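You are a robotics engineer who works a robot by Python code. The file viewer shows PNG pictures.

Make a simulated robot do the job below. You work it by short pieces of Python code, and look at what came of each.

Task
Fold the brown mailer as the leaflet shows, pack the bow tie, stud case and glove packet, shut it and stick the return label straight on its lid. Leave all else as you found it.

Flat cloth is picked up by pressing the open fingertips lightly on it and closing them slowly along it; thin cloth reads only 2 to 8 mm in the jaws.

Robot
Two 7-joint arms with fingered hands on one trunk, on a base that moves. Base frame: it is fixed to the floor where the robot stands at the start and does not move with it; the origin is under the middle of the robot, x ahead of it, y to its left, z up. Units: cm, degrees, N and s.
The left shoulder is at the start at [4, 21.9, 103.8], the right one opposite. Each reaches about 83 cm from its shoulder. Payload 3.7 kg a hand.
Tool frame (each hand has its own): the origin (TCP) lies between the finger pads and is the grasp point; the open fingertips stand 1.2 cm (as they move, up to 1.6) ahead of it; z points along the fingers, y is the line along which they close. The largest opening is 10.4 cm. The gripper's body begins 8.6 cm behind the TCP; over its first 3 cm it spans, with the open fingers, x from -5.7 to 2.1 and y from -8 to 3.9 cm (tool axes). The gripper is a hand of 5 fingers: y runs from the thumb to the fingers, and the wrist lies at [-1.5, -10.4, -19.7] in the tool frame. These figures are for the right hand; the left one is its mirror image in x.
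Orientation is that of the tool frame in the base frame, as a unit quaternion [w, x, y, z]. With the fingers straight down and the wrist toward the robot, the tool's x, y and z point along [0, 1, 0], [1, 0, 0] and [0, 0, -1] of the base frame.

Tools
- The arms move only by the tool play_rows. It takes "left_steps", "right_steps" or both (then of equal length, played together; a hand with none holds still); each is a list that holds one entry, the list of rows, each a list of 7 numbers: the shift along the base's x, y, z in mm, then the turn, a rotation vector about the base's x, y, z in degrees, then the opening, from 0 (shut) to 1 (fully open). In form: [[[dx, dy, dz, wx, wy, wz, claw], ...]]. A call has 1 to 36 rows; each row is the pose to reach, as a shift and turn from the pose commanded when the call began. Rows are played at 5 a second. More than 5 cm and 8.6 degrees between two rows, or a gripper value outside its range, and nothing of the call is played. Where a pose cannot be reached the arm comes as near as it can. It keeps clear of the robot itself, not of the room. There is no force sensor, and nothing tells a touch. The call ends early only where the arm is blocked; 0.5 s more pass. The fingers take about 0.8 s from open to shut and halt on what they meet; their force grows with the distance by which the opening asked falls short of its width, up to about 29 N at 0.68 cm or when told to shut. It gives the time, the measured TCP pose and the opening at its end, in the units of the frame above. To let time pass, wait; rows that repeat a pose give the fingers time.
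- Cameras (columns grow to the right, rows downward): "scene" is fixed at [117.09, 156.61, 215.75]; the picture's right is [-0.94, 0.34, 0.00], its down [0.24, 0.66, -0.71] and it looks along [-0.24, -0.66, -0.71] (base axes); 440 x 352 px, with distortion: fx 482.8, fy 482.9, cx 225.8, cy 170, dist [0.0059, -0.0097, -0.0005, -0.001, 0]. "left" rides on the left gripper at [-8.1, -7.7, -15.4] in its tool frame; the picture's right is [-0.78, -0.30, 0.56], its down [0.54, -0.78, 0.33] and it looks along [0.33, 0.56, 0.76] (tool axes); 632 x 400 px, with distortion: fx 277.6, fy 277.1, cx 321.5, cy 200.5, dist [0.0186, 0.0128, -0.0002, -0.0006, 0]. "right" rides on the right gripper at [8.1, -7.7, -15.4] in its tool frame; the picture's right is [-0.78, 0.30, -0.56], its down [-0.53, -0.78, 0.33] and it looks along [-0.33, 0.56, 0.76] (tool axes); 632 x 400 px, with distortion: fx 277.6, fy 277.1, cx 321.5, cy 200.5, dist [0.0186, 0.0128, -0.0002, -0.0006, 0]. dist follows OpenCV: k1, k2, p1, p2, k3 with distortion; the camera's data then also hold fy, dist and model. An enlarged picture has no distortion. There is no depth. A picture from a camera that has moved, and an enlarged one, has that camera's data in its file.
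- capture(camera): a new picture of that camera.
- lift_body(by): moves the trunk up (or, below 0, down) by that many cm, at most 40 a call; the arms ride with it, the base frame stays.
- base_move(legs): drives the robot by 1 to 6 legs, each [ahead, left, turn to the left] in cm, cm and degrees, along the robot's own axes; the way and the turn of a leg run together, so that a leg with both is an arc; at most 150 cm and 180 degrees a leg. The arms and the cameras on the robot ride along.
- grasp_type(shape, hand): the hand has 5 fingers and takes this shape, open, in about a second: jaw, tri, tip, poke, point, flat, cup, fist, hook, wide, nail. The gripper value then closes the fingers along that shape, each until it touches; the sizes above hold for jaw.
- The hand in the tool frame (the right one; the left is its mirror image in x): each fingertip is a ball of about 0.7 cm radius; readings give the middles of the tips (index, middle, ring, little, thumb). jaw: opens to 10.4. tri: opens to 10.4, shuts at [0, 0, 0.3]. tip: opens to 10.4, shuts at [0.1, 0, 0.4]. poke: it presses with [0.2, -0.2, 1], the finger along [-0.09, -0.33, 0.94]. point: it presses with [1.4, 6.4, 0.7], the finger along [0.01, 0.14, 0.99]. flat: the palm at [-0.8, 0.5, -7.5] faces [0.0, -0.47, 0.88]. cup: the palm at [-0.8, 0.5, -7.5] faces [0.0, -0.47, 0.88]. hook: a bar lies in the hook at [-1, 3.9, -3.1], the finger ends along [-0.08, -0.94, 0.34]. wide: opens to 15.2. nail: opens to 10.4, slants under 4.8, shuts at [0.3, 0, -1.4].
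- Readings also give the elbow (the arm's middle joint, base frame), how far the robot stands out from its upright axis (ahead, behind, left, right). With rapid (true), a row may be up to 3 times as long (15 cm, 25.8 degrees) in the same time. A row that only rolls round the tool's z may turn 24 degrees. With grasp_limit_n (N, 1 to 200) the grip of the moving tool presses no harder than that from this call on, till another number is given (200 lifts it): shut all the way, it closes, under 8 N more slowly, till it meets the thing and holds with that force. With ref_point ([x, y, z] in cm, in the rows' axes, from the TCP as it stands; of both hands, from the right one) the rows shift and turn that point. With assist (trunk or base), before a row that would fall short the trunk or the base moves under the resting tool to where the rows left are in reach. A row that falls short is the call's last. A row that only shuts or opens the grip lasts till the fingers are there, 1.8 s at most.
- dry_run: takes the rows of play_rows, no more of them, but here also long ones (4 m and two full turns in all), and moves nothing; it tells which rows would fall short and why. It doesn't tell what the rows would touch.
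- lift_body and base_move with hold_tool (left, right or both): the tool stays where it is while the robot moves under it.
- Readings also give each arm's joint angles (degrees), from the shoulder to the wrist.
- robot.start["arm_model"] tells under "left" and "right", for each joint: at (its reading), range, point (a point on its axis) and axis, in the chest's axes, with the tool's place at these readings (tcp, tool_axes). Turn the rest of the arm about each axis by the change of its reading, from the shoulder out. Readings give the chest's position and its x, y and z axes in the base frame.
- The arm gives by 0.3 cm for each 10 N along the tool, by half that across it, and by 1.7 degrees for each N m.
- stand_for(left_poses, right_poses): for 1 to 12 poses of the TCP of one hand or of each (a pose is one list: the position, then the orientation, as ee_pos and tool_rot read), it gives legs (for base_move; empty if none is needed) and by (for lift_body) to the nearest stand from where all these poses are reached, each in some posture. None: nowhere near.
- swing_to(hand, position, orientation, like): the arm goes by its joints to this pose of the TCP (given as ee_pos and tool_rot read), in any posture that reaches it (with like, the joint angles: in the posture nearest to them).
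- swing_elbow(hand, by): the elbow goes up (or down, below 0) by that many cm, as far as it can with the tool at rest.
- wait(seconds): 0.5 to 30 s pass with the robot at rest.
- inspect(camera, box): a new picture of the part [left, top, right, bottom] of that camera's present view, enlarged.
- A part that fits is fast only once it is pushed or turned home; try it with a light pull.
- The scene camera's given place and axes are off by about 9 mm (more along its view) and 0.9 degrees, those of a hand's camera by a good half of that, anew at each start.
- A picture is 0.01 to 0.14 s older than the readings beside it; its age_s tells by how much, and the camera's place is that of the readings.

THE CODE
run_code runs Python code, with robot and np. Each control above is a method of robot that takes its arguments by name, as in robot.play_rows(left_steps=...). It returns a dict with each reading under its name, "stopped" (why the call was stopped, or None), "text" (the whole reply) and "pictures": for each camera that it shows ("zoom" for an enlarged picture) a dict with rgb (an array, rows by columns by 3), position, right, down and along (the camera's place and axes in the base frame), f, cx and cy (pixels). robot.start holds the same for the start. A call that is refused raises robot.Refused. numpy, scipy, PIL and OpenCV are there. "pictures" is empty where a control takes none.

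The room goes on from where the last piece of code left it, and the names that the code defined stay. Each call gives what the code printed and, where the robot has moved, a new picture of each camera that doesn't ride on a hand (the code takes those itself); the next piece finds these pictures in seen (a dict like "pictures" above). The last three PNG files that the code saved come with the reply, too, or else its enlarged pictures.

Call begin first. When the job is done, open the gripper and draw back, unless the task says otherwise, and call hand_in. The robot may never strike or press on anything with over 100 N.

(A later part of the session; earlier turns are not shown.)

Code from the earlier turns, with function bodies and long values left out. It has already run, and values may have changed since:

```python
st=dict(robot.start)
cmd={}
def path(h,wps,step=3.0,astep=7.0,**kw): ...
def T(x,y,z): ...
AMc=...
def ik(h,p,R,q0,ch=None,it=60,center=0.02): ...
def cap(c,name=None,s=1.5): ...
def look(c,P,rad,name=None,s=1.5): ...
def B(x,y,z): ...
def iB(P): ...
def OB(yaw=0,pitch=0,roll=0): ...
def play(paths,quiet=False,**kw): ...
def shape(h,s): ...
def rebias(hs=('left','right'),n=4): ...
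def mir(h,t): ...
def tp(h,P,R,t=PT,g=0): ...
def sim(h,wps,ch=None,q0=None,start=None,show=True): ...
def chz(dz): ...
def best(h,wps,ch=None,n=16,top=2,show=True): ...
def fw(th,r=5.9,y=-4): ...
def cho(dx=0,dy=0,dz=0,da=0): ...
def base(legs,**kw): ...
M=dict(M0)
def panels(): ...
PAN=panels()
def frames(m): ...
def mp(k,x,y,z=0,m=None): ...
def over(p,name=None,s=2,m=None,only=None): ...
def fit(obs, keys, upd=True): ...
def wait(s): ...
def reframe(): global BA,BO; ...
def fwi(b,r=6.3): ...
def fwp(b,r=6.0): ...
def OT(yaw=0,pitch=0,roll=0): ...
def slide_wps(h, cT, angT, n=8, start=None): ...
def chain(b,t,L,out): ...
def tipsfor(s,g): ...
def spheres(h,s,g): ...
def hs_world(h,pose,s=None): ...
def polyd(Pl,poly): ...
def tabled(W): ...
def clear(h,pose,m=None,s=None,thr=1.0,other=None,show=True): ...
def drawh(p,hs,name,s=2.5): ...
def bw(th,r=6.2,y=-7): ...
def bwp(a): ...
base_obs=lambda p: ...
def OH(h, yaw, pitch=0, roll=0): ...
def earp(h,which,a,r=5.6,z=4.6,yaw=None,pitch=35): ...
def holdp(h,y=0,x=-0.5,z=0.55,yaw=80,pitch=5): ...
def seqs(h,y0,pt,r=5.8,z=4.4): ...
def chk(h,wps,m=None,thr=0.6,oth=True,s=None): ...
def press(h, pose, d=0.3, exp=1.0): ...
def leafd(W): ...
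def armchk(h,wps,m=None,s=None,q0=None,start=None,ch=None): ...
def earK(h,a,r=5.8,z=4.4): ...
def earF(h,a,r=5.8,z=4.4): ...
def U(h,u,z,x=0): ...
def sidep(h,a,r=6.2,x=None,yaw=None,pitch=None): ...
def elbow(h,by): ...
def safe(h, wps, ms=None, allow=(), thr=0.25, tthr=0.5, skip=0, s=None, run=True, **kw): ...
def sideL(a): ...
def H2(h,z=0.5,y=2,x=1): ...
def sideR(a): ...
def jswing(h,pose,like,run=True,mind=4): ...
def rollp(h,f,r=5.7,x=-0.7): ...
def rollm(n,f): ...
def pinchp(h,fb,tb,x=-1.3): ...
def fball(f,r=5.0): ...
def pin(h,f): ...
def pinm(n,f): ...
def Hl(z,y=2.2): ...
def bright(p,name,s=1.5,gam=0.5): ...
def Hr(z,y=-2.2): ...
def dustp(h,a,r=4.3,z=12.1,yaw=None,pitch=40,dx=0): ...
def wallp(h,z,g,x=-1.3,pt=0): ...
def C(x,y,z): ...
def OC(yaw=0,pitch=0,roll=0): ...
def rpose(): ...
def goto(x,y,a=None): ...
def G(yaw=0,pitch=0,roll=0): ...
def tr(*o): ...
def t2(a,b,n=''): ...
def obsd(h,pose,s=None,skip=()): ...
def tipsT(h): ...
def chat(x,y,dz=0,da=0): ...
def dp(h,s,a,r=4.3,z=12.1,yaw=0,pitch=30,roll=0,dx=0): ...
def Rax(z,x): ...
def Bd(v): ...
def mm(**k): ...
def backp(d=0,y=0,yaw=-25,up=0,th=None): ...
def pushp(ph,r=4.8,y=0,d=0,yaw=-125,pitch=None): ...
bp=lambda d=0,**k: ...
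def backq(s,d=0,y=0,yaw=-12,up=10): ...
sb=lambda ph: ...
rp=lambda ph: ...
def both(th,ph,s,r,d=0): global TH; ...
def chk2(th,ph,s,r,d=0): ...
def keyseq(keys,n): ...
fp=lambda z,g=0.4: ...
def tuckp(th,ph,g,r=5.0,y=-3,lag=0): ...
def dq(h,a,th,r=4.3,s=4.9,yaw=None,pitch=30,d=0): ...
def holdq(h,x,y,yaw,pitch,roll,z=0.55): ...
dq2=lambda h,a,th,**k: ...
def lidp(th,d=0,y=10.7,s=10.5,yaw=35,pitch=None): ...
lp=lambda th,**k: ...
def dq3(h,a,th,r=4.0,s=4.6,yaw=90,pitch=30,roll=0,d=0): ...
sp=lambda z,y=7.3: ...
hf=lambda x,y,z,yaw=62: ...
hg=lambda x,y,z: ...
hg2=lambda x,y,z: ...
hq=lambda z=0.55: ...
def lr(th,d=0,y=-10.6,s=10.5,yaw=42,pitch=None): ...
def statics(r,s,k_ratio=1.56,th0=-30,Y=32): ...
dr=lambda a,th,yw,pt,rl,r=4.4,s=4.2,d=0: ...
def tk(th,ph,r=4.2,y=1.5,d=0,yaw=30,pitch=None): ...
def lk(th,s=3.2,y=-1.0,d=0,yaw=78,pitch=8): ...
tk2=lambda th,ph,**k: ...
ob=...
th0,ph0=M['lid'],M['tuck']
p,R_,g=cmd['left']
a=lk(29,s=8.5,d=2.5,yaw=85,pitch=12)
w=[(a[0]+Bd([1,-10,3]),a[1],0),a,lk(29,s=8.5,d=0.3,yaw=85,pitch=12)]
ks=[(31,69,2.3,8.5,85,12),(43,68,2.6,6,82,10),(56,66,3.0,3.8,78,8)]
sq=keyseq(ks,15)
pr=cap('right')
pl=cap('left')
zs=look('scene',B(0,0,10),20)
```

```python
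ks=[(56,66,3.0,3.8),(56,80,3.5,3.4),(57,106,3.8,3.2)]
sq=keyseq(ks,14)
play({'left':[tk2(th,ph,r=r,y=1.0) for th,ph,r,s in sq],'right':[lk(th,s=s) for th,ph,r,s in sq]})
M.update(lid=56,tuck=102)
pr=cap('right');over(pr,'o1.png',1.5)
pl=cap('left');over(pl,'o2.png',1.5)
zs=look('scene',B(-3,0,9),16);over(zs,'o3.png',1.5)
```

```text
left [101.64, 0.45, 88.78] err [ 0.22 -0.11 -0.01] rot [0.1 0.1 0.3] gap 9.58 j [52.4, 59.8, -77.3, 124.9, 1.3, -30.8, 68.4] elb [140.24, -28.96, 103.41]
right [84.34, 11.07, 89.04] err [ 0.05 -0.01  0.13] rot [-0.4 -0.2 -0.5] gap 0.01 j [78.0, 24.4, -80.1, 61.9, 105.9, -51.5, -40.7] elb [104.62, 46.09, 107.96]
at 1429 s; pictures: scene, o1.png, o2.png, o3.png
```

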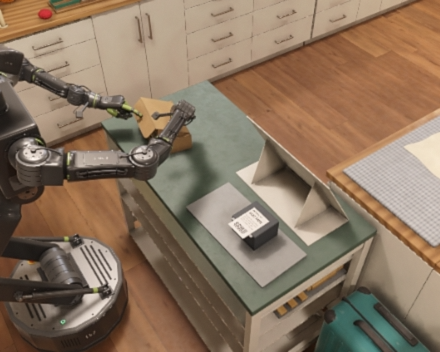

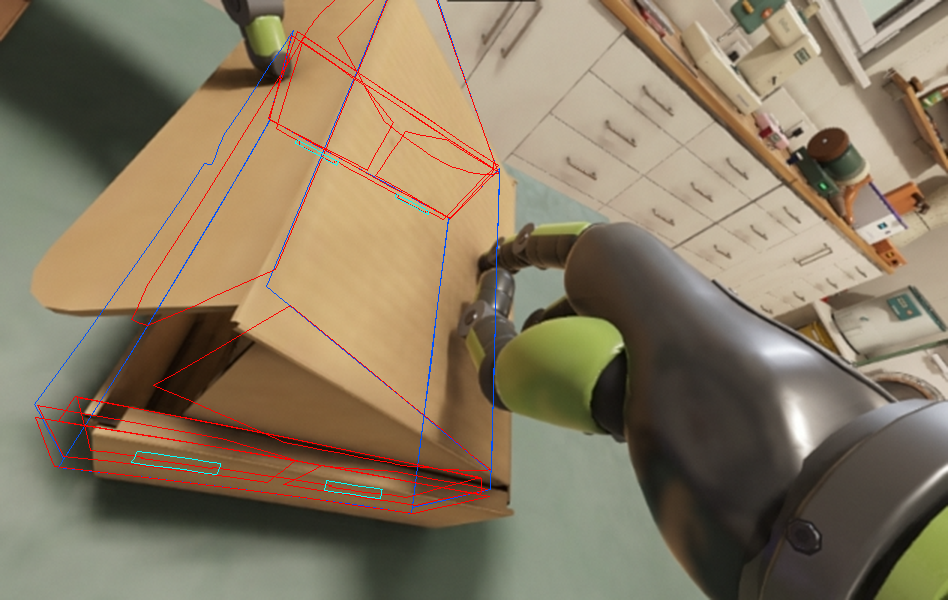

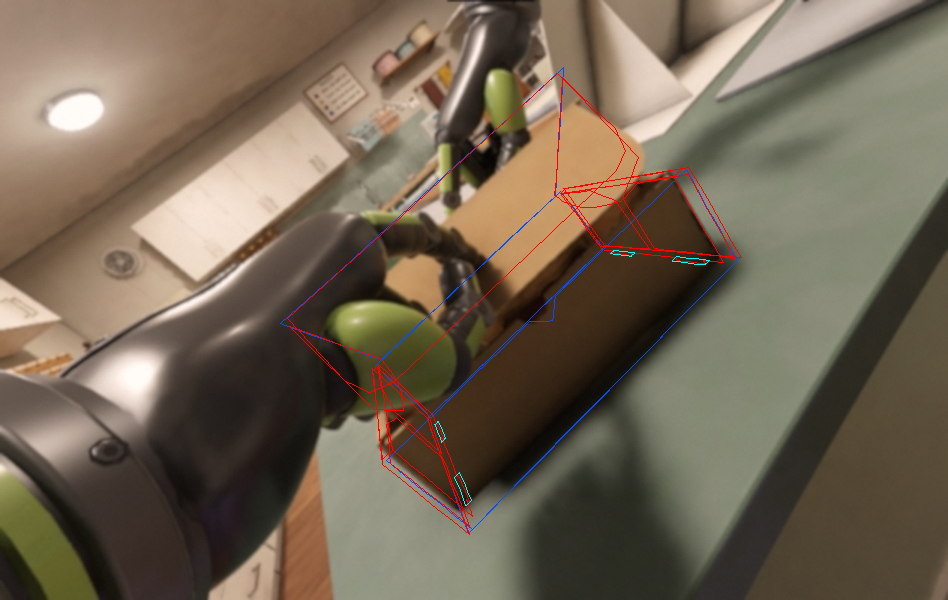

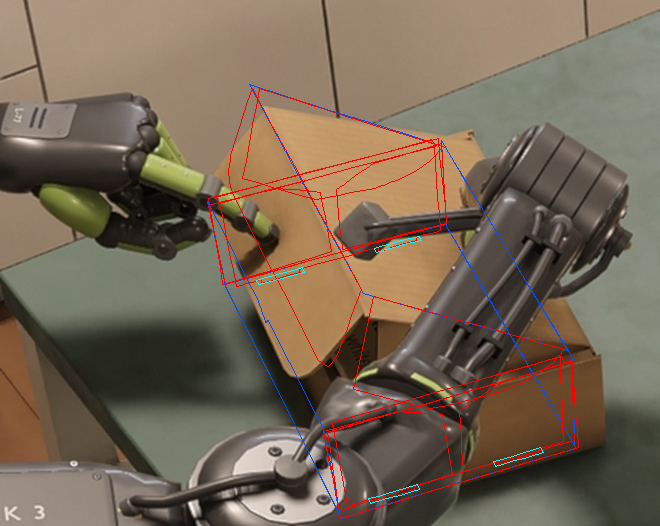

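```python
p,R_,g=cmd['left']
path('left',[(p+Bd([-2.5,0,1.5]),R_,0),(p+Bd([-4,2,8]),OH('left',15,28),0)],step=1.2)
M.update(x=1.5,y=0.01,yaw=0.01,lid=66,tuck=60)
pr=cap('right');over(pr,'o1.png',1.5)
pl=cap('left');over(pl,'o2.png',1.5)
zs=look('scene',B(0,0,9),18);over(zs,'o3.png',1.5)
```

```text
left [105.66, -1.14, 96.76] err [ 0.09 -0.05 -0.03] rot [0.2 0.1 0.2] gap 0.01 j [65.7, 64.2, -74.8, 141.3, 21.3, -56.6, 67.1] elb [140.23, -29.97, 107.72]
at 1432 s; pictures: scene, o1.png, o2.png, o3.png
```

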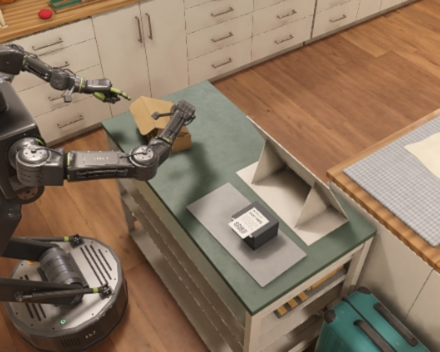

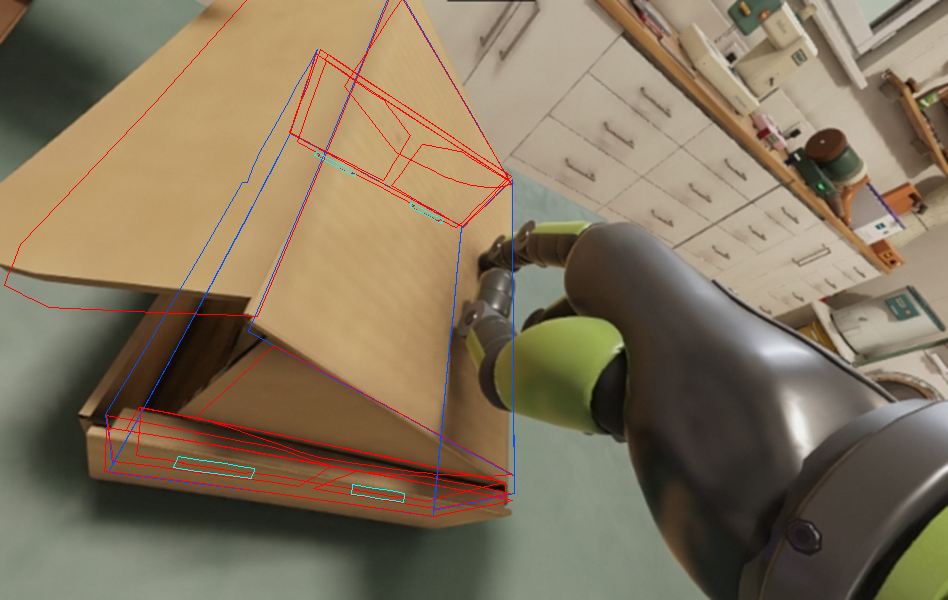

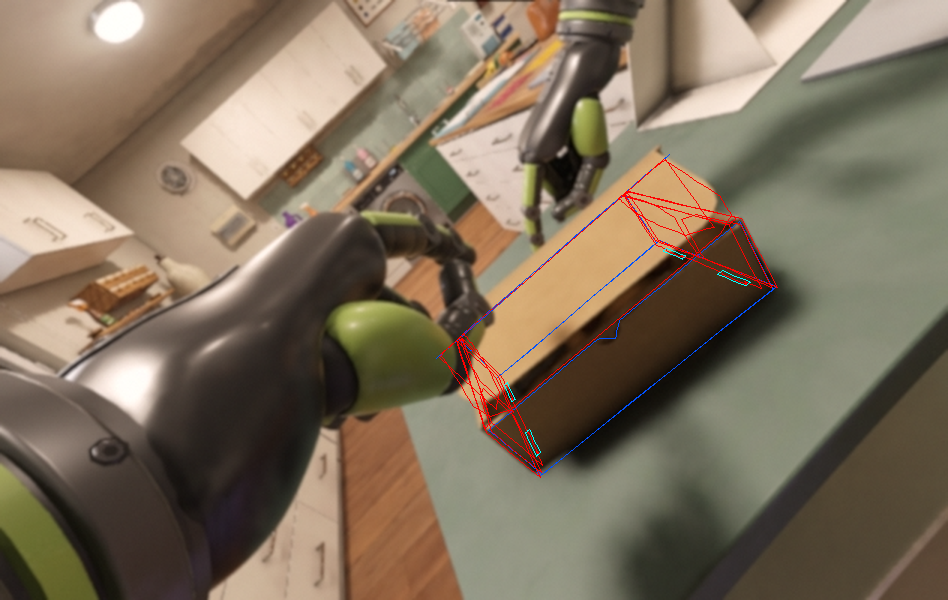

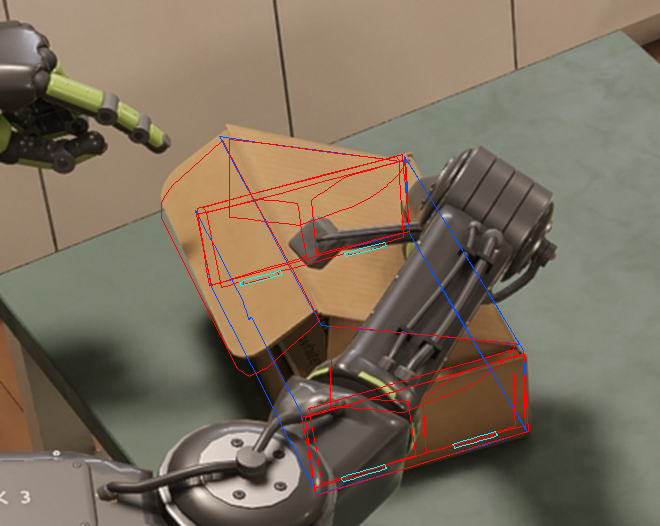

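```python
import inspect as _i, time
pr=cap('right');pl=cap('left');zs=look('scene',B(0,0,10),22)
over(pr,'a.png',1.5);over(pl,'b.png',1.5);over(zs,'c.png',1.5)
print(cmd['left'],cmd['right'])
```

```text
[array([105.57,  -1.09,  96.79]), array([[-0.18, -0.87, -0.46],
       [-0.98,  0.16,  0.08],
       [-0.  ,  0.47, -0.88]]), 0.0] [array([84.29, 11.08, 88.91]), array([[ 0.99, -0.12, -0.02],
       [-0.12, -0.98, -0.14],
       [ 0.  ,  0.14, -0.99]]), 0]
at 1432 s; pictures: a.png, b.png, c.png
```

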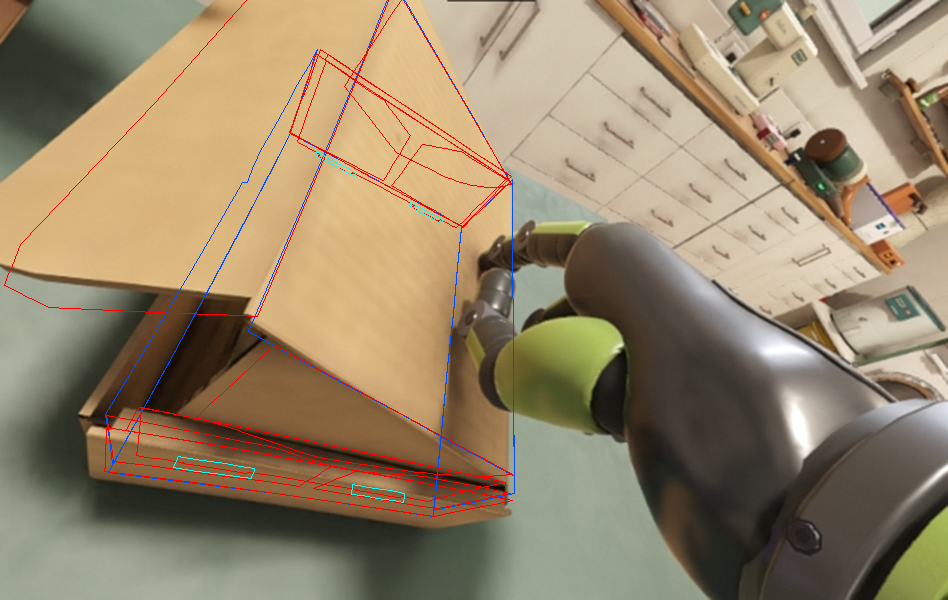

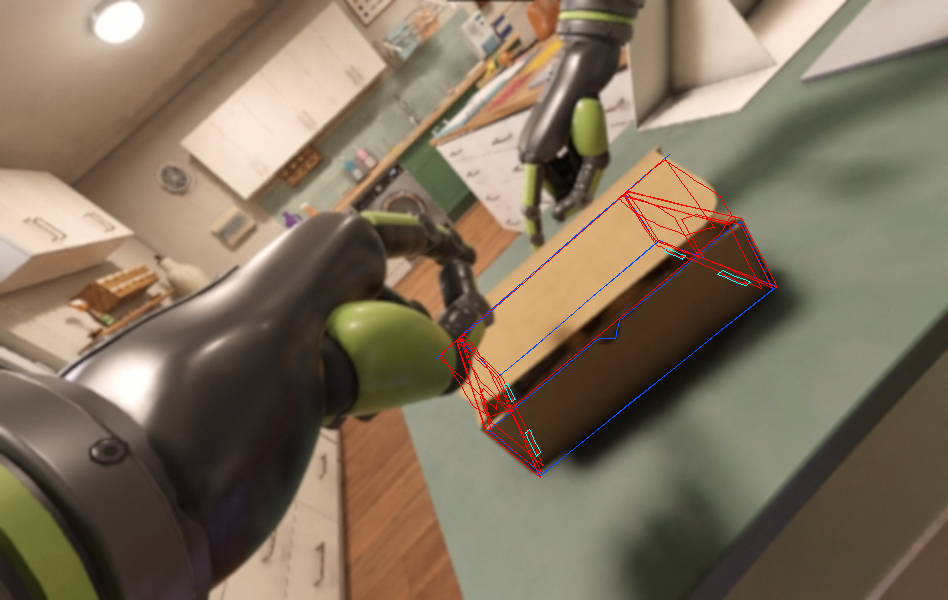

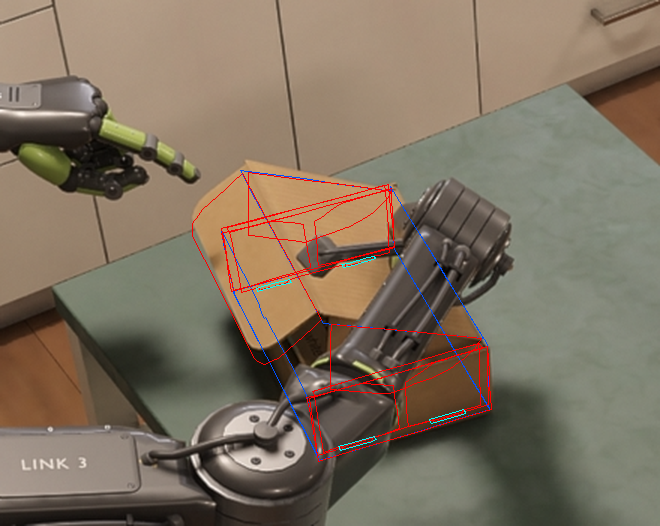

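```python
obs=[(pr,1.5,80,417,'F',-14.7,-11.55),(pr,1.5,90,477,'base',-7.65,-11.95),(pr,1.5,434,528,'base',7.65,-11.95),(pr,1.5,511,513,'sR',7.65,-18.95),(pr,1.5,250,300,'tuck',29.3,-10.35),
(pl,1.5,541,476,'base',-7.65,11.95),(pl,1.5,776,287,'base',-7.65,-11.95),(pl,1.5,484,428,'F',-14.7,11.55),(pl,1.5,660,152,'tuck',29.3,-10.35),
(zs,1.5,247,161,'tuck',29.3,10.35),(zs,1.5,322,313,'tuck',29.3,-10.35),(zs,1.5,258,349,'tuck',35.3,-9.8),(zs,1.5,491,410,'base',7.65,-11.95)]
M.update(y=-0.2,yaw=0.3)
fit(obs,['x','y','yaw','lid','tuck'])
over(pr,'a.png',1.5);over(pl,'b.png',1.5);over(zs,'c.png',1.5)
print({k:v[3] for k,v in PAN.items() if k in('lid','tuck','F','dL','K')})
```

```text
{'x': 1.37, 'y': -0.25, 'yaw': -1.64, 'lid': 63.31, 'tuck': 52.7} res [ 4. -5. -3. -3. -7. -1. -6. -3.  7.  7. -2.  0.  9.  1.  5.  0.  2. -1.  0.  6. -2.  2. -3.  3. -3.  5.]
{'F': [(-7.55, 11.55), (-14.7, 11.55), (-14.7, 1), (-13.7, 0), (-14.7, -1), (-14.7, -11.55), (-7.55, -11.55)], 'K': [(7.55, 11.55), (14.6, 11.55), (14.6, -11.55), (7.55, -11.55)], 'lid': [(14.6, 10.8), (29.35, 10.8), (29.35, -10.8), (14.6, -10.8)], 'tuck': [(29.3, 10.35), (34, 10.35), (35.3, 9.8), (35.8, 8.5), (35.8, -8.5), (35.3, -9.8), (34, -10.35), (29.3, -10.35)], 'dL': [(14.8, 10.75), (15, 11.8), (15.6, 12.9), (16.5, 14), (17.7, 15), (21.1, 17), (26.5, 17), (28.6, 10.8)]}
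at 1432 s; pictures: a.png, b.png, c.png
```

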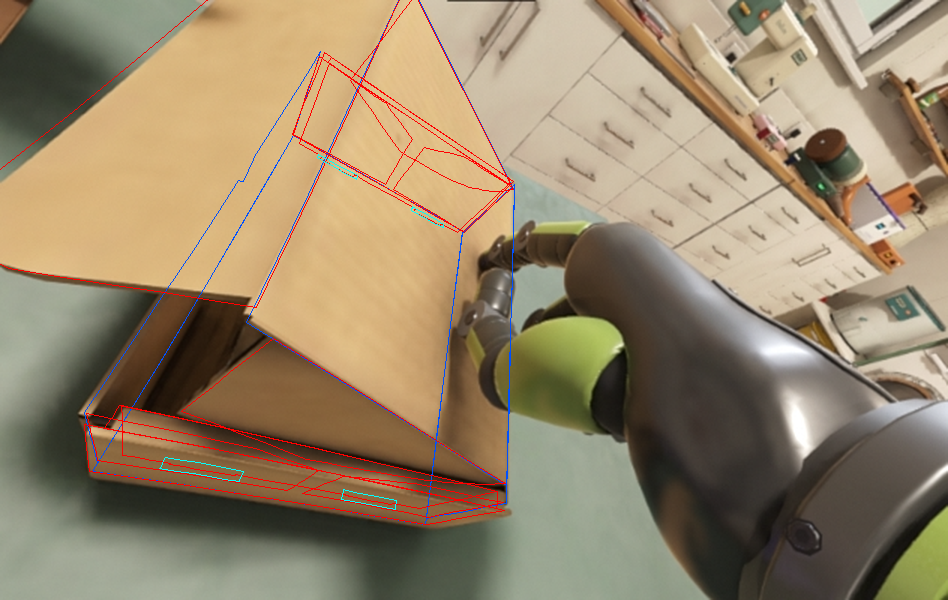

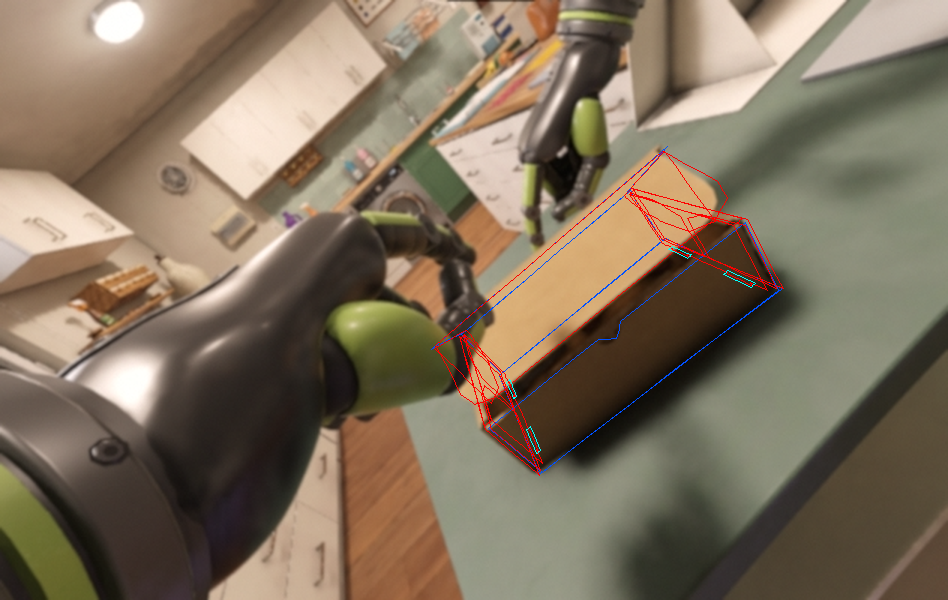

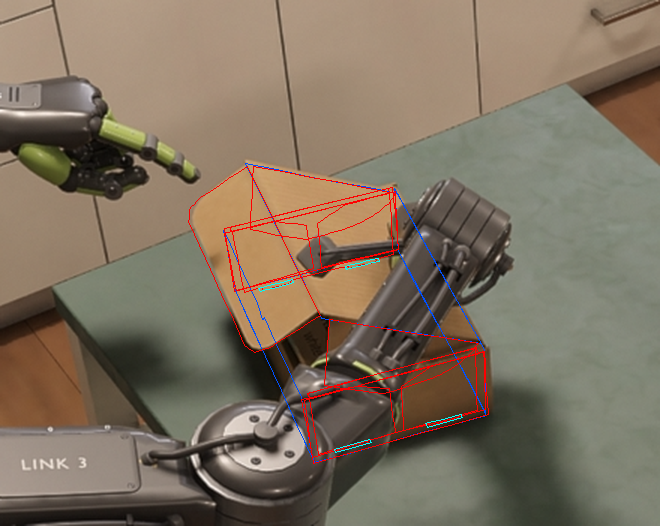

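```python
reframe()
for g in (0.35,0.45,0.55,0.7):
    S,N=spheres('left','jaw',g);print(g,[(n,np.round(s[:3],2).tolist()) for s,n in zip(S,N) if 'TIP' in n or n.endswith('tip')])
print(N)
def jt(g):
    S,N=spheres('left','jaw',g);return S,N
print(st['left_joint angles'],st['right_joint angles'],st.get('chest position'),[k for k in st.keys()])
```

```text
B at T [18.43 -5.29 80.  ] ang -190.79582444560657
0.35 [('idxTIP', [-0.63, 2.48, 0.4]), ('midTIP', [1.09, 2.54, 0.35]), ('ringTIP', [2.71, 2.56, 0.03]), ('litTIP', [4.28, 2.8, -1.15]), ('thumbTIP', [-0.04, -2.52, 0.32])]
0.45 [('idxTIP', [-0.6, 2.97, 0.43]), ('midTIP', [1.09, 2.99, 0.38]), ('ringTIP', [2.67, 3.12, -0.06]), ('litTIP', [4.23, 3.3, -1.17]), ('thumbTIP', [-0.01, -3.03, 0.37])]
0.55 [('idxTIP', [-0.59, 3.48, 0.44]), ('midTIP', [1.09, 3.49, 0.4]), ('ringTIP', [2.67, 3.65, -0.1]), ('litTIP', [4.21, 3.76, -1.25]), ('thumbTIP', [-0.0, -3.54, 0.37])]
0.7 [('idxTIP', [-0.58, 4.24, 0.42]), ('midTIP', [1.08, 4.3, 0.39]), ('ringTIP', [2.73, 4.42, -0.09]), ('litTIP', [4.23, 4.4, -1.46]), ('thumbTIP', [-0.0, -4.31, 0.32])]
['idx0', 'idx0', 'idx0', 'idx1', 'idx1', 'idx1', 'idx2', 'idx2', 'idx2', 'idxTIP', 'mid0', 'mid0', 'mid0', 'mid1', 'mid1', 'mid1', 'mid2', 'mid2', 'mid2', 'midTIP', 'ring0', 'ring0', 'ring0', 'ring1', 'ring1', 'ring1', 'ring2', 'ring2', 'ring2', 'ringTIP', 'lit0', 'lit0', 'lit0', 'lit1', 'lit1', 'lit1', 'lit2', 'lit2', 'lit2', 'litTIP', 'thumb0', 'thumb0', 'thumb0', 'thumb1', 'thumb1', 'thumb1', 'thumb2', 'thumb2', 'thumb2', 'thumbTIP', 'palm', 'palm', 'palm', 'palm', 'palm', 'palm', 'palm', 'palm', 'palm', 'flange', 'wrist', 'cam', 'camrod']
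[65.7, 64.2, -74.8, 141.3, 21.3, -56.6, 67.1] [78.0, 24.5, -80.0, 62.2, 106.0, -51.4, -40.6] [144.82, 22.57, 113.75] ['stopped', 'text', 'time_s', 'left_ee_pos', 'left_tool_rot', 'left_finger_gap', 'left_shape', 'left_fingertips', 'left_joint angles', 'left_elbow', 'right_ee_pos', 'right_tool_rot', 'right_finger_gap', 'right_shape', 'right_fingertips', 'right_joint angles', 'right_elbow', "left joints allow a turn about the tool's z of", 'trunk travel left (down, up)', 'robot x, y, heading', 'stands out', 'chest position', 'chest axes', 'pictures']
at 1432 s; pictures: none, as the robot has not moved
```

```python
def pocket(th,ph,y=1.5,r=3.8,sb=2.5,df=0,dt=0):
    m=mm(lid=th,tuck=ph)
    F=mp('lid',29.3-sb,y,-0.88-df,m);Tm=mp('tuck',29.3+r,y,-0.88-dt,m)
    v=iB(F)-iB(Tm);d=np.hypot(v[0],v[2]);a=np.degrees(np.arctan2(v[2],v[0]))
    R=OB(0,a);return ((F+Tm)/2-R@np.array([0,0,0.38]),R,float(np.clip((d-1.44)/10.2,0,1)))
ks=[(60,53),(60,70),(60,87),(60,104),(66,104),(72,104)]
for k in ks:
    p=pocket(*k);print(k,np.round(iB(p[0]),1),round(p[2],2),np.round(np.degrees(np.arcsin(p[1][2,1]))))
    clear('left',p,mm(lid=k[0],tuck=k[1]),'jaw',0.6,other=(tuple(cmd['right']),))
wps=[pocket(60,53,df=3,dt=3)]+[pocket(*k) for k in ks]
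print(sim('left',wps))
for x in (79,81):
    print(x);best('left',wps,chat(x,-1,0))
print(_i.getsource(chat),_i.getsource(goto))
```

```text
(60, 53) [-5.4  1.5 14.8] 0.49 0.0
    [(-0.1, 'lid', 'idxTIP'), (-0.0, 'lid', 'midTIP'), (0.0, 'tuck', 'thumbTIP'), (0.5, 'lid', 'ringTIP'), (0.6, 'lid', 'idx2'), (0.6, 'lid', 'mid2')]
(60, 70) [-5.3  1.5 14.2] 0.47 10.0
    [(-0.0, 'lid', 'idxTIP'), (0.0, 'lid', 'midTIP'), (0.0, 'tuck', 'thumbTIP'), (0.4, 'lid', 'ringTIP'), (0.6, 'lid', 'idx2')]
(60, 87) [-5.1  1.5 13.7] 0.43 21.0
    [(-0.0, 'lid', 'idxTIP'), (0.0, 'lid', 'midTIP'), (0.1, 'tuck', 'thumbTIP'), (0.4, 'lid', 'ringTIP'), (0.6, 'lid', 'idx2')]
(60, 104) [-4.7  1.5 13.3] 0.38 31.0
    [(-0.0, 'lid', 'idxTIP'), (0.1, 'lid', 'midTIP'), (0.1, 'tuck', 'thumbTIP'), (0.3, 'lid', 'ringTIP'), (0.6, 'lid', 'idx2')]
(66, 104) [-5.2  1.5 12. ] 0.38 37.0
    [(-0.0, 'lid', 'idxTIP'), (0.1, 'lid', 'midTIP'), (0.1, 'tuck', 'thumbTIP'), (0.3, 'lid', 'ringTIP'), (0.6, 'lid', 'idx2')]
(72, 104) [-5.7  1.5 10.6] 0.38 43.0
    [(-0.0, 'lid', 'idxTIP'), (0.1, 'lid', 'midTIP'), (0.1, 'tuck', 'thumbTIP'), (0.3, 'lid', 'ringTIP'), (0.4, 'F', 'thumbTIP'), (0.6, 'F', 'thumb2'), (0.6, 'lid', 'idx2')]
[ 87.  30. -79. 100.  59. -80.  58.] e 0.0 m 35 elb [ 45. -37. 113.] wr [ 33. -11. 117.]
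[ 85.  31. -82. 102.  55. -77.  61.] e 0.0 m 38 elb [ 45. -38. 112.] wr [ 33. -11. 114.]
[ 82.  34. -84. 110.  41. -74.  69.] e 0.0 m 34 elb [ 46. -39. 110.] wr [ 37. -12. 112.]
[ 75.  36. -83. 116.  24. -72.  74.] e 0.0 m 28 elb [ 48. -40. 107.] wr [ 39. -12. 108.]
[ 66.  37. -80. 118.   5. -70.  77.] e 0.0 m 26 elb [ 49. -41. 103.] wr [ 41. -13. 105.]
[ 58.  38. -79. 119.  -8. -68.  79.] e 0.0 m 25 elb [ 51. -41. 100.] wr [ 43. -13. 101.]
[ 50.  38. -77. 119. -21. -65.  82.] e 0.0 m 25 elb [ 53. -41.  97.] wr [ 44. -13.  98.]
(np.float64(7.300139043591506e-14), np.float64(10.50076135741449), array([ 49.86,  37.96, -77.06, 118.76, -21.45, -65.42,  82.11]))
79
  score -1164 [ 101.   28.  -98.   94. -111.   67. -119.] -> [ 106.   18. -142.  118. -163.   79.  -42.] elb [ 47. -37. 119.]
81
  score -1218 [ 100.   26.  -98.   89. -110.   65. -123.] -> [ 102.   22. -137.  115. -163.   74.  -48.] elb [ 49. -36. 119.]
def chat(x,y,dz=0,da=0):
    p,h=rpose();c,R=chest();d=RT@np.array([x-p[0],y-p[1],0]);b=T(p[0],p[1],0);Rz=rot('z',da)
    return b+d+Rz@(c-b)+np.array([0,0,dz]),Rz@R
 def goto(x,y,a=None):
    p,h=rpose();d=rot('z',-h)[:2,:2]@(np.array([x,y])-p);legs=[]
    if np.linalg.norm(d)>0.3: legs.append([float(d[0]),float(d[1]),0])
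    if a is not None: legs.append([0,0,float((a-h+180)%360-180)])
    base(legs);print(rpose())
at 1432 s; pictures: none, as the robot has not moved
```

```python
p0=cmd['left']
hov=pocket(62,53,df=4,dt=4)
mid=(B(-12,3,24),OH('left',8,15),0)
clear('left',mid,M,'jaw',3,other=(tuple(cmd['right']),));clear('left',(mid[0],mid[1],1.0),M,'jaw',3,other=(tuple(cmd['right']),))
safe('left',[(p0[0]+np.array([0,0,4]),p0[1],0),mid])
shape('left','jaw')
safe('left',[(mid[0],mid[1],0.6),(hov[0],hov[1],0.6)])
pl=cap('left');pr=cap('right');over(pl,'a.png',1.5);over(pr,'b.png',1.5)
print(np.round([iB(np.array(t)) for t in st['left_fingertips']],1) if 0 else tipsT('left'))
```

```text
[]
    []
left [101.48, 2.25, 103.89] err [ 0.17  0.24 -0.11] rot [-0.3 -0.2  0.4] gap 0.01 j [85.7, 44.3, -71.1, 127.3, 51.3, -79.8, 62.2] elb [129.05, -25.5, 112.78]
jaw [[-0.57, 5.83, 0.43], [1.04, 5.52, 0.53], [2.71, 5.5, 0.06], [4.26, 4.76, -1.43], [-0.24, -5.17, 0.4]] 9.5
left [94.64, 3.45, 97.77] err [-0.06  0.31 -0.1 ] rot [-0.1  0.2  0.4] gap 6.21 j [85.4, 29.6, -77.1, 102.3, 55.8, -82.0, 59.7] elb [122.99, -20.51, 111.88]
[[ 19.9   -6.2   97.41]
 [ 19.54  -7.9   97.32]
 [ 19.22  -9.44  97.83]
 [ 18.8  -10.95  99.02]
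 [ 27.42  -8.13  97.47]]
at 1437 s; pictures: scene, a.png, b.png
```

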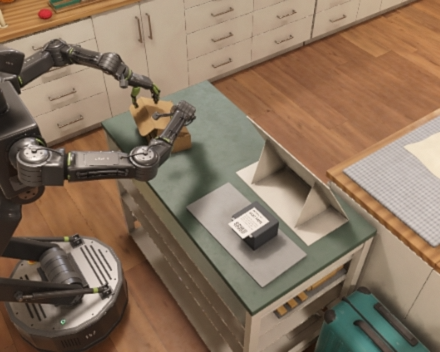

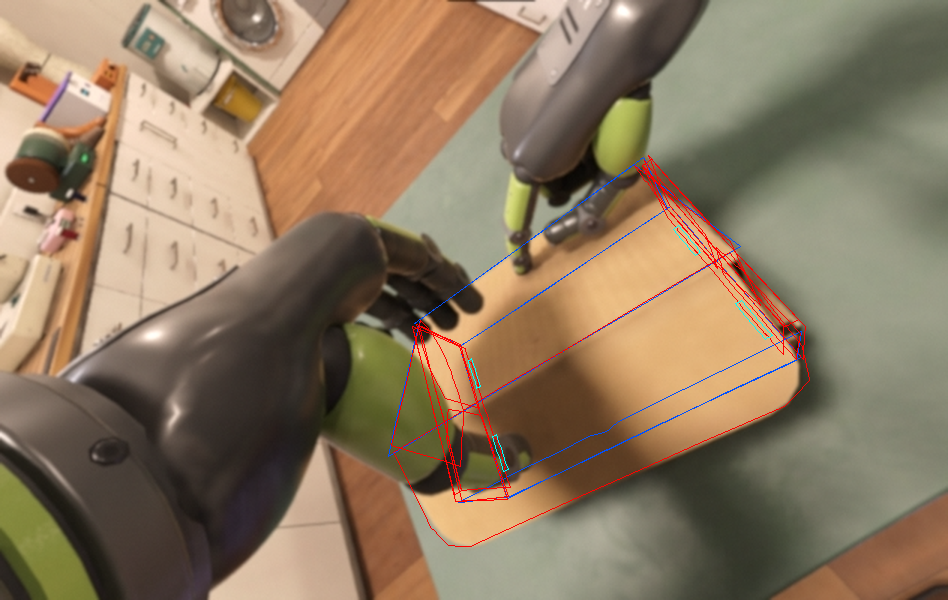

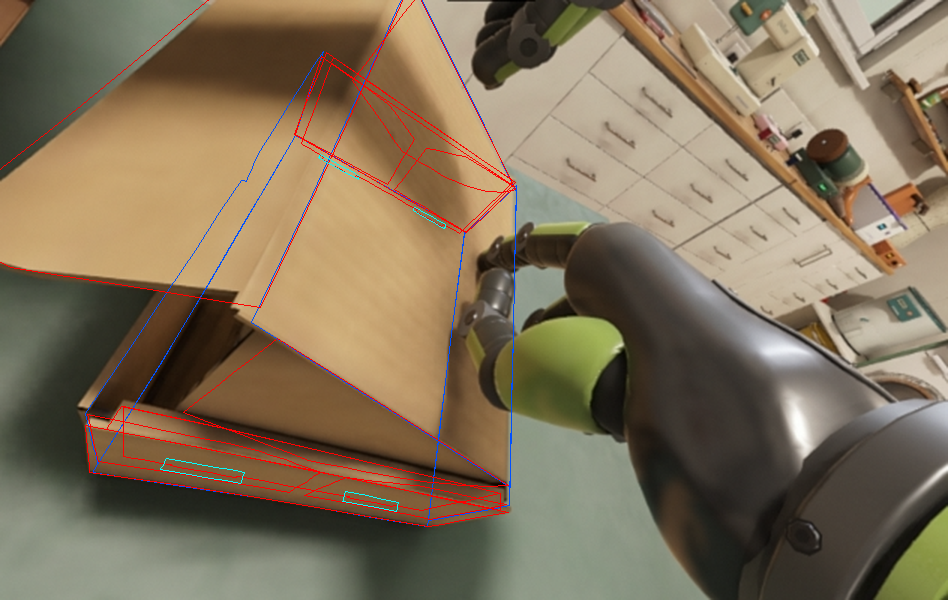

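```python
rebias(n=2)
print(np.array(st['left_ee_pos'])-cmd['left'][0],np.array(st['right_ee_pos'])-cmd['right'][0])
w=pocket(63,53,dt=0.2)
safe('left',[w],allow=('idx','mid','ring','thumbTIP'),step=1.2)
def tipsB(h): return np.round([iB(T(*t)) for t in tipsT(h)],2)
print(tipsB('left'),tipsB('right')[0], iB(mp('lid',26.8,1.5,-0.88,mm(lid=63))))
pl=cap('left');pr=cap('right');over(pl,'a.png',1.5);over(pr,'b.png',1.5)
```

```text
bias left [ 0.06  0.13 -0.09  0.01  0.08  0.36]
bias right [ 0.12  0.11  0.12 -0.46 -0.21 -0.36]
[ 0.05 -0.02 -0.02] [0.09 0.   0.09]
left [95.11, 2.94, 94.31] err [ 0.05 -0.22  0.16] rot [-0.  -0.1 -0.2] gap 5.24 j [81.1, 31.6, -78.7, 104.7, 51.0, -78.8, 60.9] elb [123.98, -21.1, 109.84]
[[-2.55  1.07 13.95]
 [-2.52  2.81 13.95]
 [-2.5   4.44 14.28]
 [-2.28  6.01 15.68]
 [-9.29  1.75 13.9 ]] [ 4.12 -0.87 10.1 ] [-2.55  1.5  13.86]
at 1440 s; pictures: scene, a.png, b.png
```

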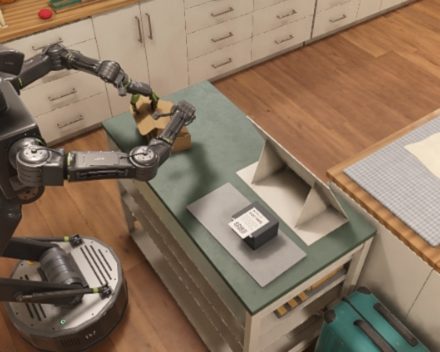

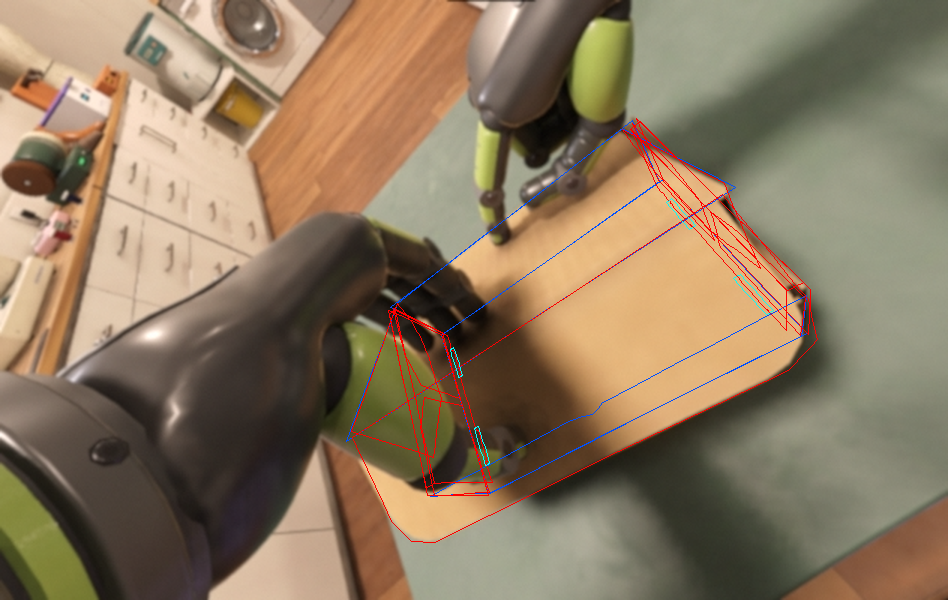

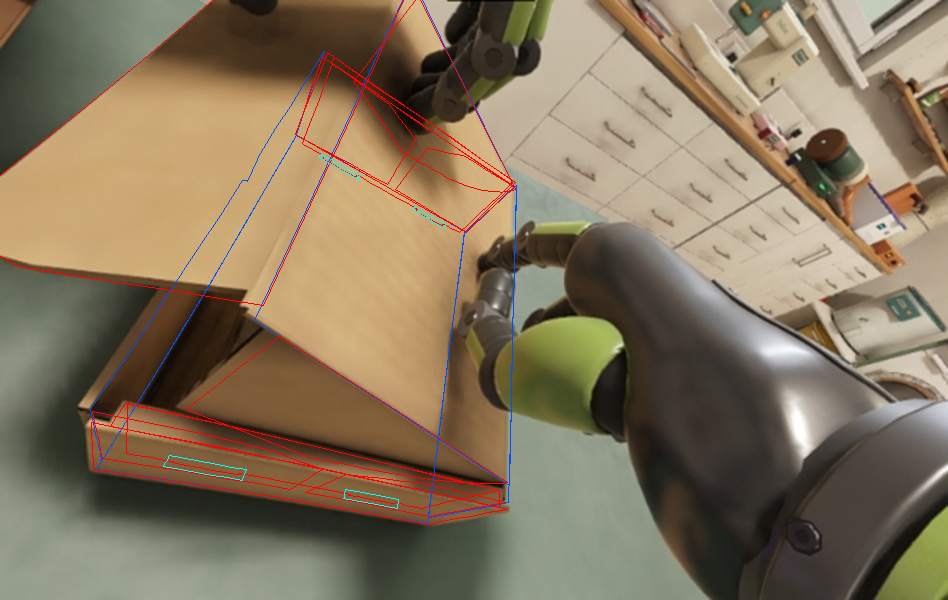

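```python
def bs(x,z=5.5,y=0.0,yaw=95,pitch=8): return tp('right',B(x,y,z),OH('right',yaw,pitch))
for yaw in (85,95,105):
    print(yaw);clear('right',bs(8.6,yaw=yaw),M,None,1.5,other=(tuple(cmd['left']),))
w=[bs(5.4,12.6,-1,80),bs(11,11,-0.5,95),bs(10.5,5.5,0,95),bs(8.8)]
print(sim('right',w));armchk('right',w)
```

```text
85
    [(-0.5, 'K', 'thumb2'), (-0.5, 'lid', 'thumb2'), (-0.3, 'K', 'thumbTIP'), (-0.3, 'lid', 'thumbTIP'), (0.0, 'K', 'idx2'), (0.0, 'lid', 'idx2'), (0.1, 'K', 'idxTIP'), (1.1, 'lid', 'idxTIP')]
95
    [(0.0, 'K', 'idx2'), (0.0, 'lid', 'idx2'), (0.1, 'K', 'idxTIP'), (0.1, 'K', 'thumbTIP'), (0.1, 'lid', 'thumbTIP'), (0.2, 'K', 'thumb2'), (0.2, 'lid', 'thumb2'), (1.1, 'lid', 'idxTIP')]
105
    [(0.0, 'K', 'idx2'), (0.0, 'lid', 'idx2'), (0.1, 'K', 'idxTIP'), (0.7, 'K', 'thumbTIP'), (0.7, 'lid', 'thumbTIP'), (0.9, 'K', 'thumb2'), (0.9, 'lid', 'thumb2'), (1.1, 'lid', 'idxTIP')]
[ 78.  22. -73.  57. 103. -58. -42.] e 0.0 m 45 elb [ 43.  31. 108.] wr [ 17.  16. 110.]
[ 80.   6. -62.  20. 104. -72. -77.] e 4.0 m 18 elb [ 41.  22. 109.] wr [ 12.  17. 108.]
[ 75.   5. -60.  20. 101. -68. -80.] e 4.3 m 18 elb [ 42.  21. 106.] wr [ 13.  16. 103.]
[ 75.   4. -58.  20. 100. -70. -80.] e 3.1 m 18 elb [ 42.  21. 106.] wr [ 13.  16. 103.]
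(np.float64(4.328311907023663), np.float64(18.353876812268247), array([ 74.58,   4.32, -58.07,  20.35,  99.79, -69.6 , -79.58]))
leaflet (8.4, 'wrist', 4) arm-box (11.4, 'lid', 7)
at 1440 s; pictures: none, as the robot has not moved
```

```python
res=[]
q0=np.array(st['right_joint angles']);rg=AMc['right'][5]
for y in (0,-2):
 for yaw in (20,40,60,75,90):
  for pitch in (-25,-10,5,20):
    for roll in (-20,-10,0,10,20):
        p=tp('right',B(8.6,y,5.6),OH('right',yaw,pitch,roll))
        q,e,P=ik('right',p[0],p[1],q0,None,it=25,center=0.1)
        if e>0.1: continue
        c=[x for x in clear('right',p,mm(lid=62),None,2,other=(tuple(cmd['left']),),show=False) if not x[2]=='idxTIP']
        d=min([x[0]+(0.3 if x[2]=='idx2' else 0) for x in c]+[2]);m=np.minimum(q-rg[:,0],rg[:,1]-q).min()
        res.append((round(d,2),y,yaw,pitch,roll,np.round(q).tolist(),round(m),c[:2]))
res.sort(key=lambda r:-r[0])
for r in res[:14]: print(r)
```

```text
(0.7, 0, 20, -25, 10, [85.0, 1.0, -86.0, 36.0, 86.0, -73.0, 32.0], 24, [(0.4, 'K', 'idx2'), (0.7, 'lid', 'mid1')])
(0.7, -2, 20, -25, 10, [85.0, 6.0, -87.0, 42.0, 86.0, -73.0, 33.0], 29, [(0.4, 'K', 'idx2'), (0.7, 'lid', 'mid1')])
(0.7, -2, 40, -25, 10, [85.0, -2.0, -82.0, 21.0, 89.0, -77.0, -1.0], 19, [(0.4, 'K', 'idx2'), (0.8, 'lid', 'idx2')])
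(0.7, -2, 40, -25, 20, [84.0, -5.0, -76.0, 8.0, 94.0, -78.0, -7.0], 6, [(0.4, 'K', 'idx2'), (0.8, 'lid', 'idx2')])
(0.6, 0, 20, -25, 0, [87.0, -5.0, -89.0, 29.0, 81.0, -77.0, 27.0], 18, [(0.3, 'K', 'idx2'), (0.6, 'lid', 'thumb2')])
(0.6, 0, 40, -25, 0, [86.0, -11.0, -84.0, 13.0, 83.0, -76.0, -5.0], 11, [(0.3, 'K', 'idx2'), (0.6, 'lid', 'idx2')])
(0.6, -2, 20, -25, 0, [87.0, 0.0, -90.0, 37.0, 82.0, -77.0, 30.0], 23, [(0.3, 'K', 'idx2'), (0.6, 'lid', 'thumb2')])
(0.6, -2, 40, -25, 0, [86.0, -2.0, -86.0, 28.0, 84.0, -76.0, 2.0], 21, [(0.3, 'K', 'idx2'), (0.6, 'lid', 'idx2')])
(0.4, 0, 75, -10, 0, [82.0, -2.0, -74.0, 18.0, 91.0, -69.0, -48.0], 16, [(0.1, 'K', 'idx2'), (0.2, 'lid', 'idx2')])
(0.4, -2, 60, -25, -10, [86.0, -3.0, -86.0, 28.0, 80.0, -74.0, -22.0], 20, [(0.1, 'K', 'idx2'), (0.3, 'lid', 'idx2')])
(0.4, -2, 75, -10, 0, [81.0, 5.0, -75.0, 28.0, 92.0, -69.0, -45.0], 26, [(0.1, 'K', 'idx2'), (0.2, 'lid', 'idx2')])
(0.3, 0, 20, -25, 20, [83.0, 7.0, -84.0, 42.0, 90.0, -69.0, 35.0], 30, [(0.3, 'lid', 'mid1'), (0.4, 'K', 'idx2')])
(0.3, 0, 60, -10, 10, [80.0, 5.0, -75.0, 30.0, 93.0, -67.0, -24.0], 28, [(0.2, 'K', 'idx2'), (0.3, 'lid', 'thumb2')])
(0.3, -2, 20, -25, 20, [83.0, 11.0, -84.0, 47.0, 90.0, -69.0, 36.0], 34, [(0.3, 'lid', 'mid1'), (0.4, 'K', 'idx2')])
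at 1440 s; pictures: none, as the robot has not moved
```

```python
def armgap(pr_,pl_):
    q,e,P=ik('right',pr_[0],pr_[1],np.array(st['right_joint angles']),None,it=30,center=0.1)
    W,r,N=hs_world('right',pr_);A=np.array([P[5]+(P[3]-P[5])*u for u in np.linspace(0,1,7)]);W=np.r_[W,A];r=np.r_[r,np.full(7,4.8)];N=N+['arm%d'%k for k in range(7)]
    W2,r2,N2=hs_world('left',pl_);D=np.linalg.norm(W[:,None]-W2[None],axis=-1)-r[:,None]-r2[None];i,j=np.unravel_index(D.argmin(),D.shape)
    return round(float(D[i,j]),1),N[i],N2[j],np.round(q).tolist(),round(float(e),2)
for o in [(1,20,-25,10),(1,30,-22,10),(1,40,-18,10),(0.5,45,-15,8),(0.5,55,-12,8),(0,60,-10,10)]:
    p=tp('right',B(8.6,o[0],5.8),OH('right',*o[1:]));print(o,armgap(p,cmd['left']));clear('right',p,mm(lid=62),None,1)
```

```text
(1, 20, -25, 10) (3.8, 'cam', 'palm', [85.0, -1.0, -84.0, 33.0, 83.0, -74.0, 30.0], 0.0)
    [(0.0, 'K', 'idxTIP'), (0.4, 'K', 'idx2'), (0.6, 'lid', 'idx2'), (0.8, 'lid', 'idxTIP'), (0.8, 'lid', 'thumb2'), (0.9, 'lid', 'mid1'), (0.9, 'lid', 'thumbTIP')]
(1, 30, -22, 10) (2.6, 'cam', 'palm', [84.0, 1.0, -82.0, 34.0, 84.0, -72.0, 19.0], 0.0)
    [(0.0, 'K', 'idxTIP'), (0.3, 'K', 'idx2'), (0.6, 'lid', 'idx2'), (0.7, 'lid', 'thumb2'), (0.8, 'lid', 'idxTIP'), (0.8, 'lid', 'thumbTIP'), (1.0, 'lid', 'mid1')]
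(1, 40, -18, 10) (2.1, 'cam', 'palm', [82.0, 3.0, -80.0, 36.0, 85.0, -69.0, 8.0], 0.0)
    [(0.0, 'K', 'idxTIP'), (0.3, 'K', 'idx2'), (0.6, 'lid', 'idx2'), (0.6, 'lid', 'thumb2'), (0.7, 'lid', 'thumbTIP'), (0.8, 'lid', 'idxTIP')]
(0.5, 45, -15, 8) (2.1, 'cam', 'palm', [82.0, 6.0, -80.0, 41.0, 84.0, -67.0, 3.0], 0.0)
    [(0.0, 'K', 'idxTIP'), (0.3, 'K', 'idx2'), (0.4, 'lid', 'thumb2'), (0.5, 'lid', 'idx2'), (0.6, 'lid', 'thumbTIP'), (0.8, 'lid', 'idxTIP')]
(0.5, 55, -12, 8) (4.0, 'cam', 'idx0', [80.0, 5.0, -76.0, 36.0, 87.0, -67.0, -13.0], 0.0)
    [(0.0, 'K', 'idxTIP'), (0.2, 'K', 'idx2'), (0.4, 'lid', 'idx2'), (0.4, 'lid', 'thumb2'), (0.6, 'lid', 'thumbTIP'), (0.8, 'lid', 'idxTIP')]
(0, 60, -10, 10) (6.0, 'cam', 'idx0', [80.0, 4.0, -73.0, 30.0, 90.0, -68.0, -24.0], 0.0)
    [(0.0, 'K', 'idxTIP'), (0.2, 'K', 'idx2'), (0.4, 'lid', 'idx2'), (0.5, 'lid', 'thumb2'), (0.6, 'lid', 'thumbTIP'), (0.8, 'lid', 'idxTIP')]
at 1440 s; pictures: none, as the robot has not moved
```

```python
RB=OH('right',58,-11,9)
def bs(x,z=5.8,y=0.2): return tp('right',B(x,y,z),RB)
w=[tp('right',B(5.2,-1,12.4),cmd['right'][1]),bs(9.3,10.0,-0.3),bs(9.5,5.8)]
print(sim('right',w));print([armgap(p,cmd['left'])[:3] for p in w])
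safe('right',w[:1],skip=2,step=1.5)
safe('right',w[1:],ms=mm(lid=62),step=2)
rebias(n=2)
print(tipsB('left'),tipsB('right')[0])
pl=cap('left');pr=cap('right');over(pl,'a.png',1.5);over(pr,'b.png',1.5)
```

```text
[ 78.  23. -73.  59. 102. -57. -41.] e 0.0 m 46 elb [ 43.  31. 108.] wr [ 18.  16. 109.]
[ 84.   5. -71.  31.  88. -72. -20.] e 0.0 m 28 elb [ 41.  21. 111.] wr [ 14.  10. 112.]
[ 80.   1. -68.  24.  85. -69. -25.] e 0.0 m 22 elb [ 41.  19. 109.] wr [ 13.  10. 108.]
(np.float64(2.0883160020737908e-10), np.float64(21.911346388907376), array([ 80.03,   0.85, -68.21,  23.91,  84.8 , -69.07, -24.81]))
[(5.1, 'idx1', 'idx1'), (7.7, 'cam', 'palm'), (5.3, 'cam', 'idx0')]
right [83.34, 11.3, 91.4] err [-0.03 -0.1  -0.07] rot [0.3 0.  0.1] gap 9.61 j [80.1, 23.6, -78.6, 59.5, 106.6, -54.8, -41.4] elb [104.09, 45.97, 108.88]
right [81.41, 9.65, 86.7] err [-0.09 -0.06 -0.09] rot [0.3 0.2 0.5] gap 9.61 j [83.1, 1.9, -84.7, 24.4, 101.1, -65.5, -25.4] elb [105.09, 33.76, 110.34]
bias left [ 0.05 -0.13  0.09 -0.   -0.03 -0.13]
bias right [ 0.08 -0.08 -0.13  0.3   0.05  0.51]
[[-2.58  0.93 13.86]
 [-2.66  2.58 14.  ]
 [-2.55  4.28 14.19]
 [-2.32  5.86 15.59]
 [-9.33  1.58 13.8 ]] [9.25 0.32 5.72]
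at 1445 s; pictures: scene, a.png, b.png
```

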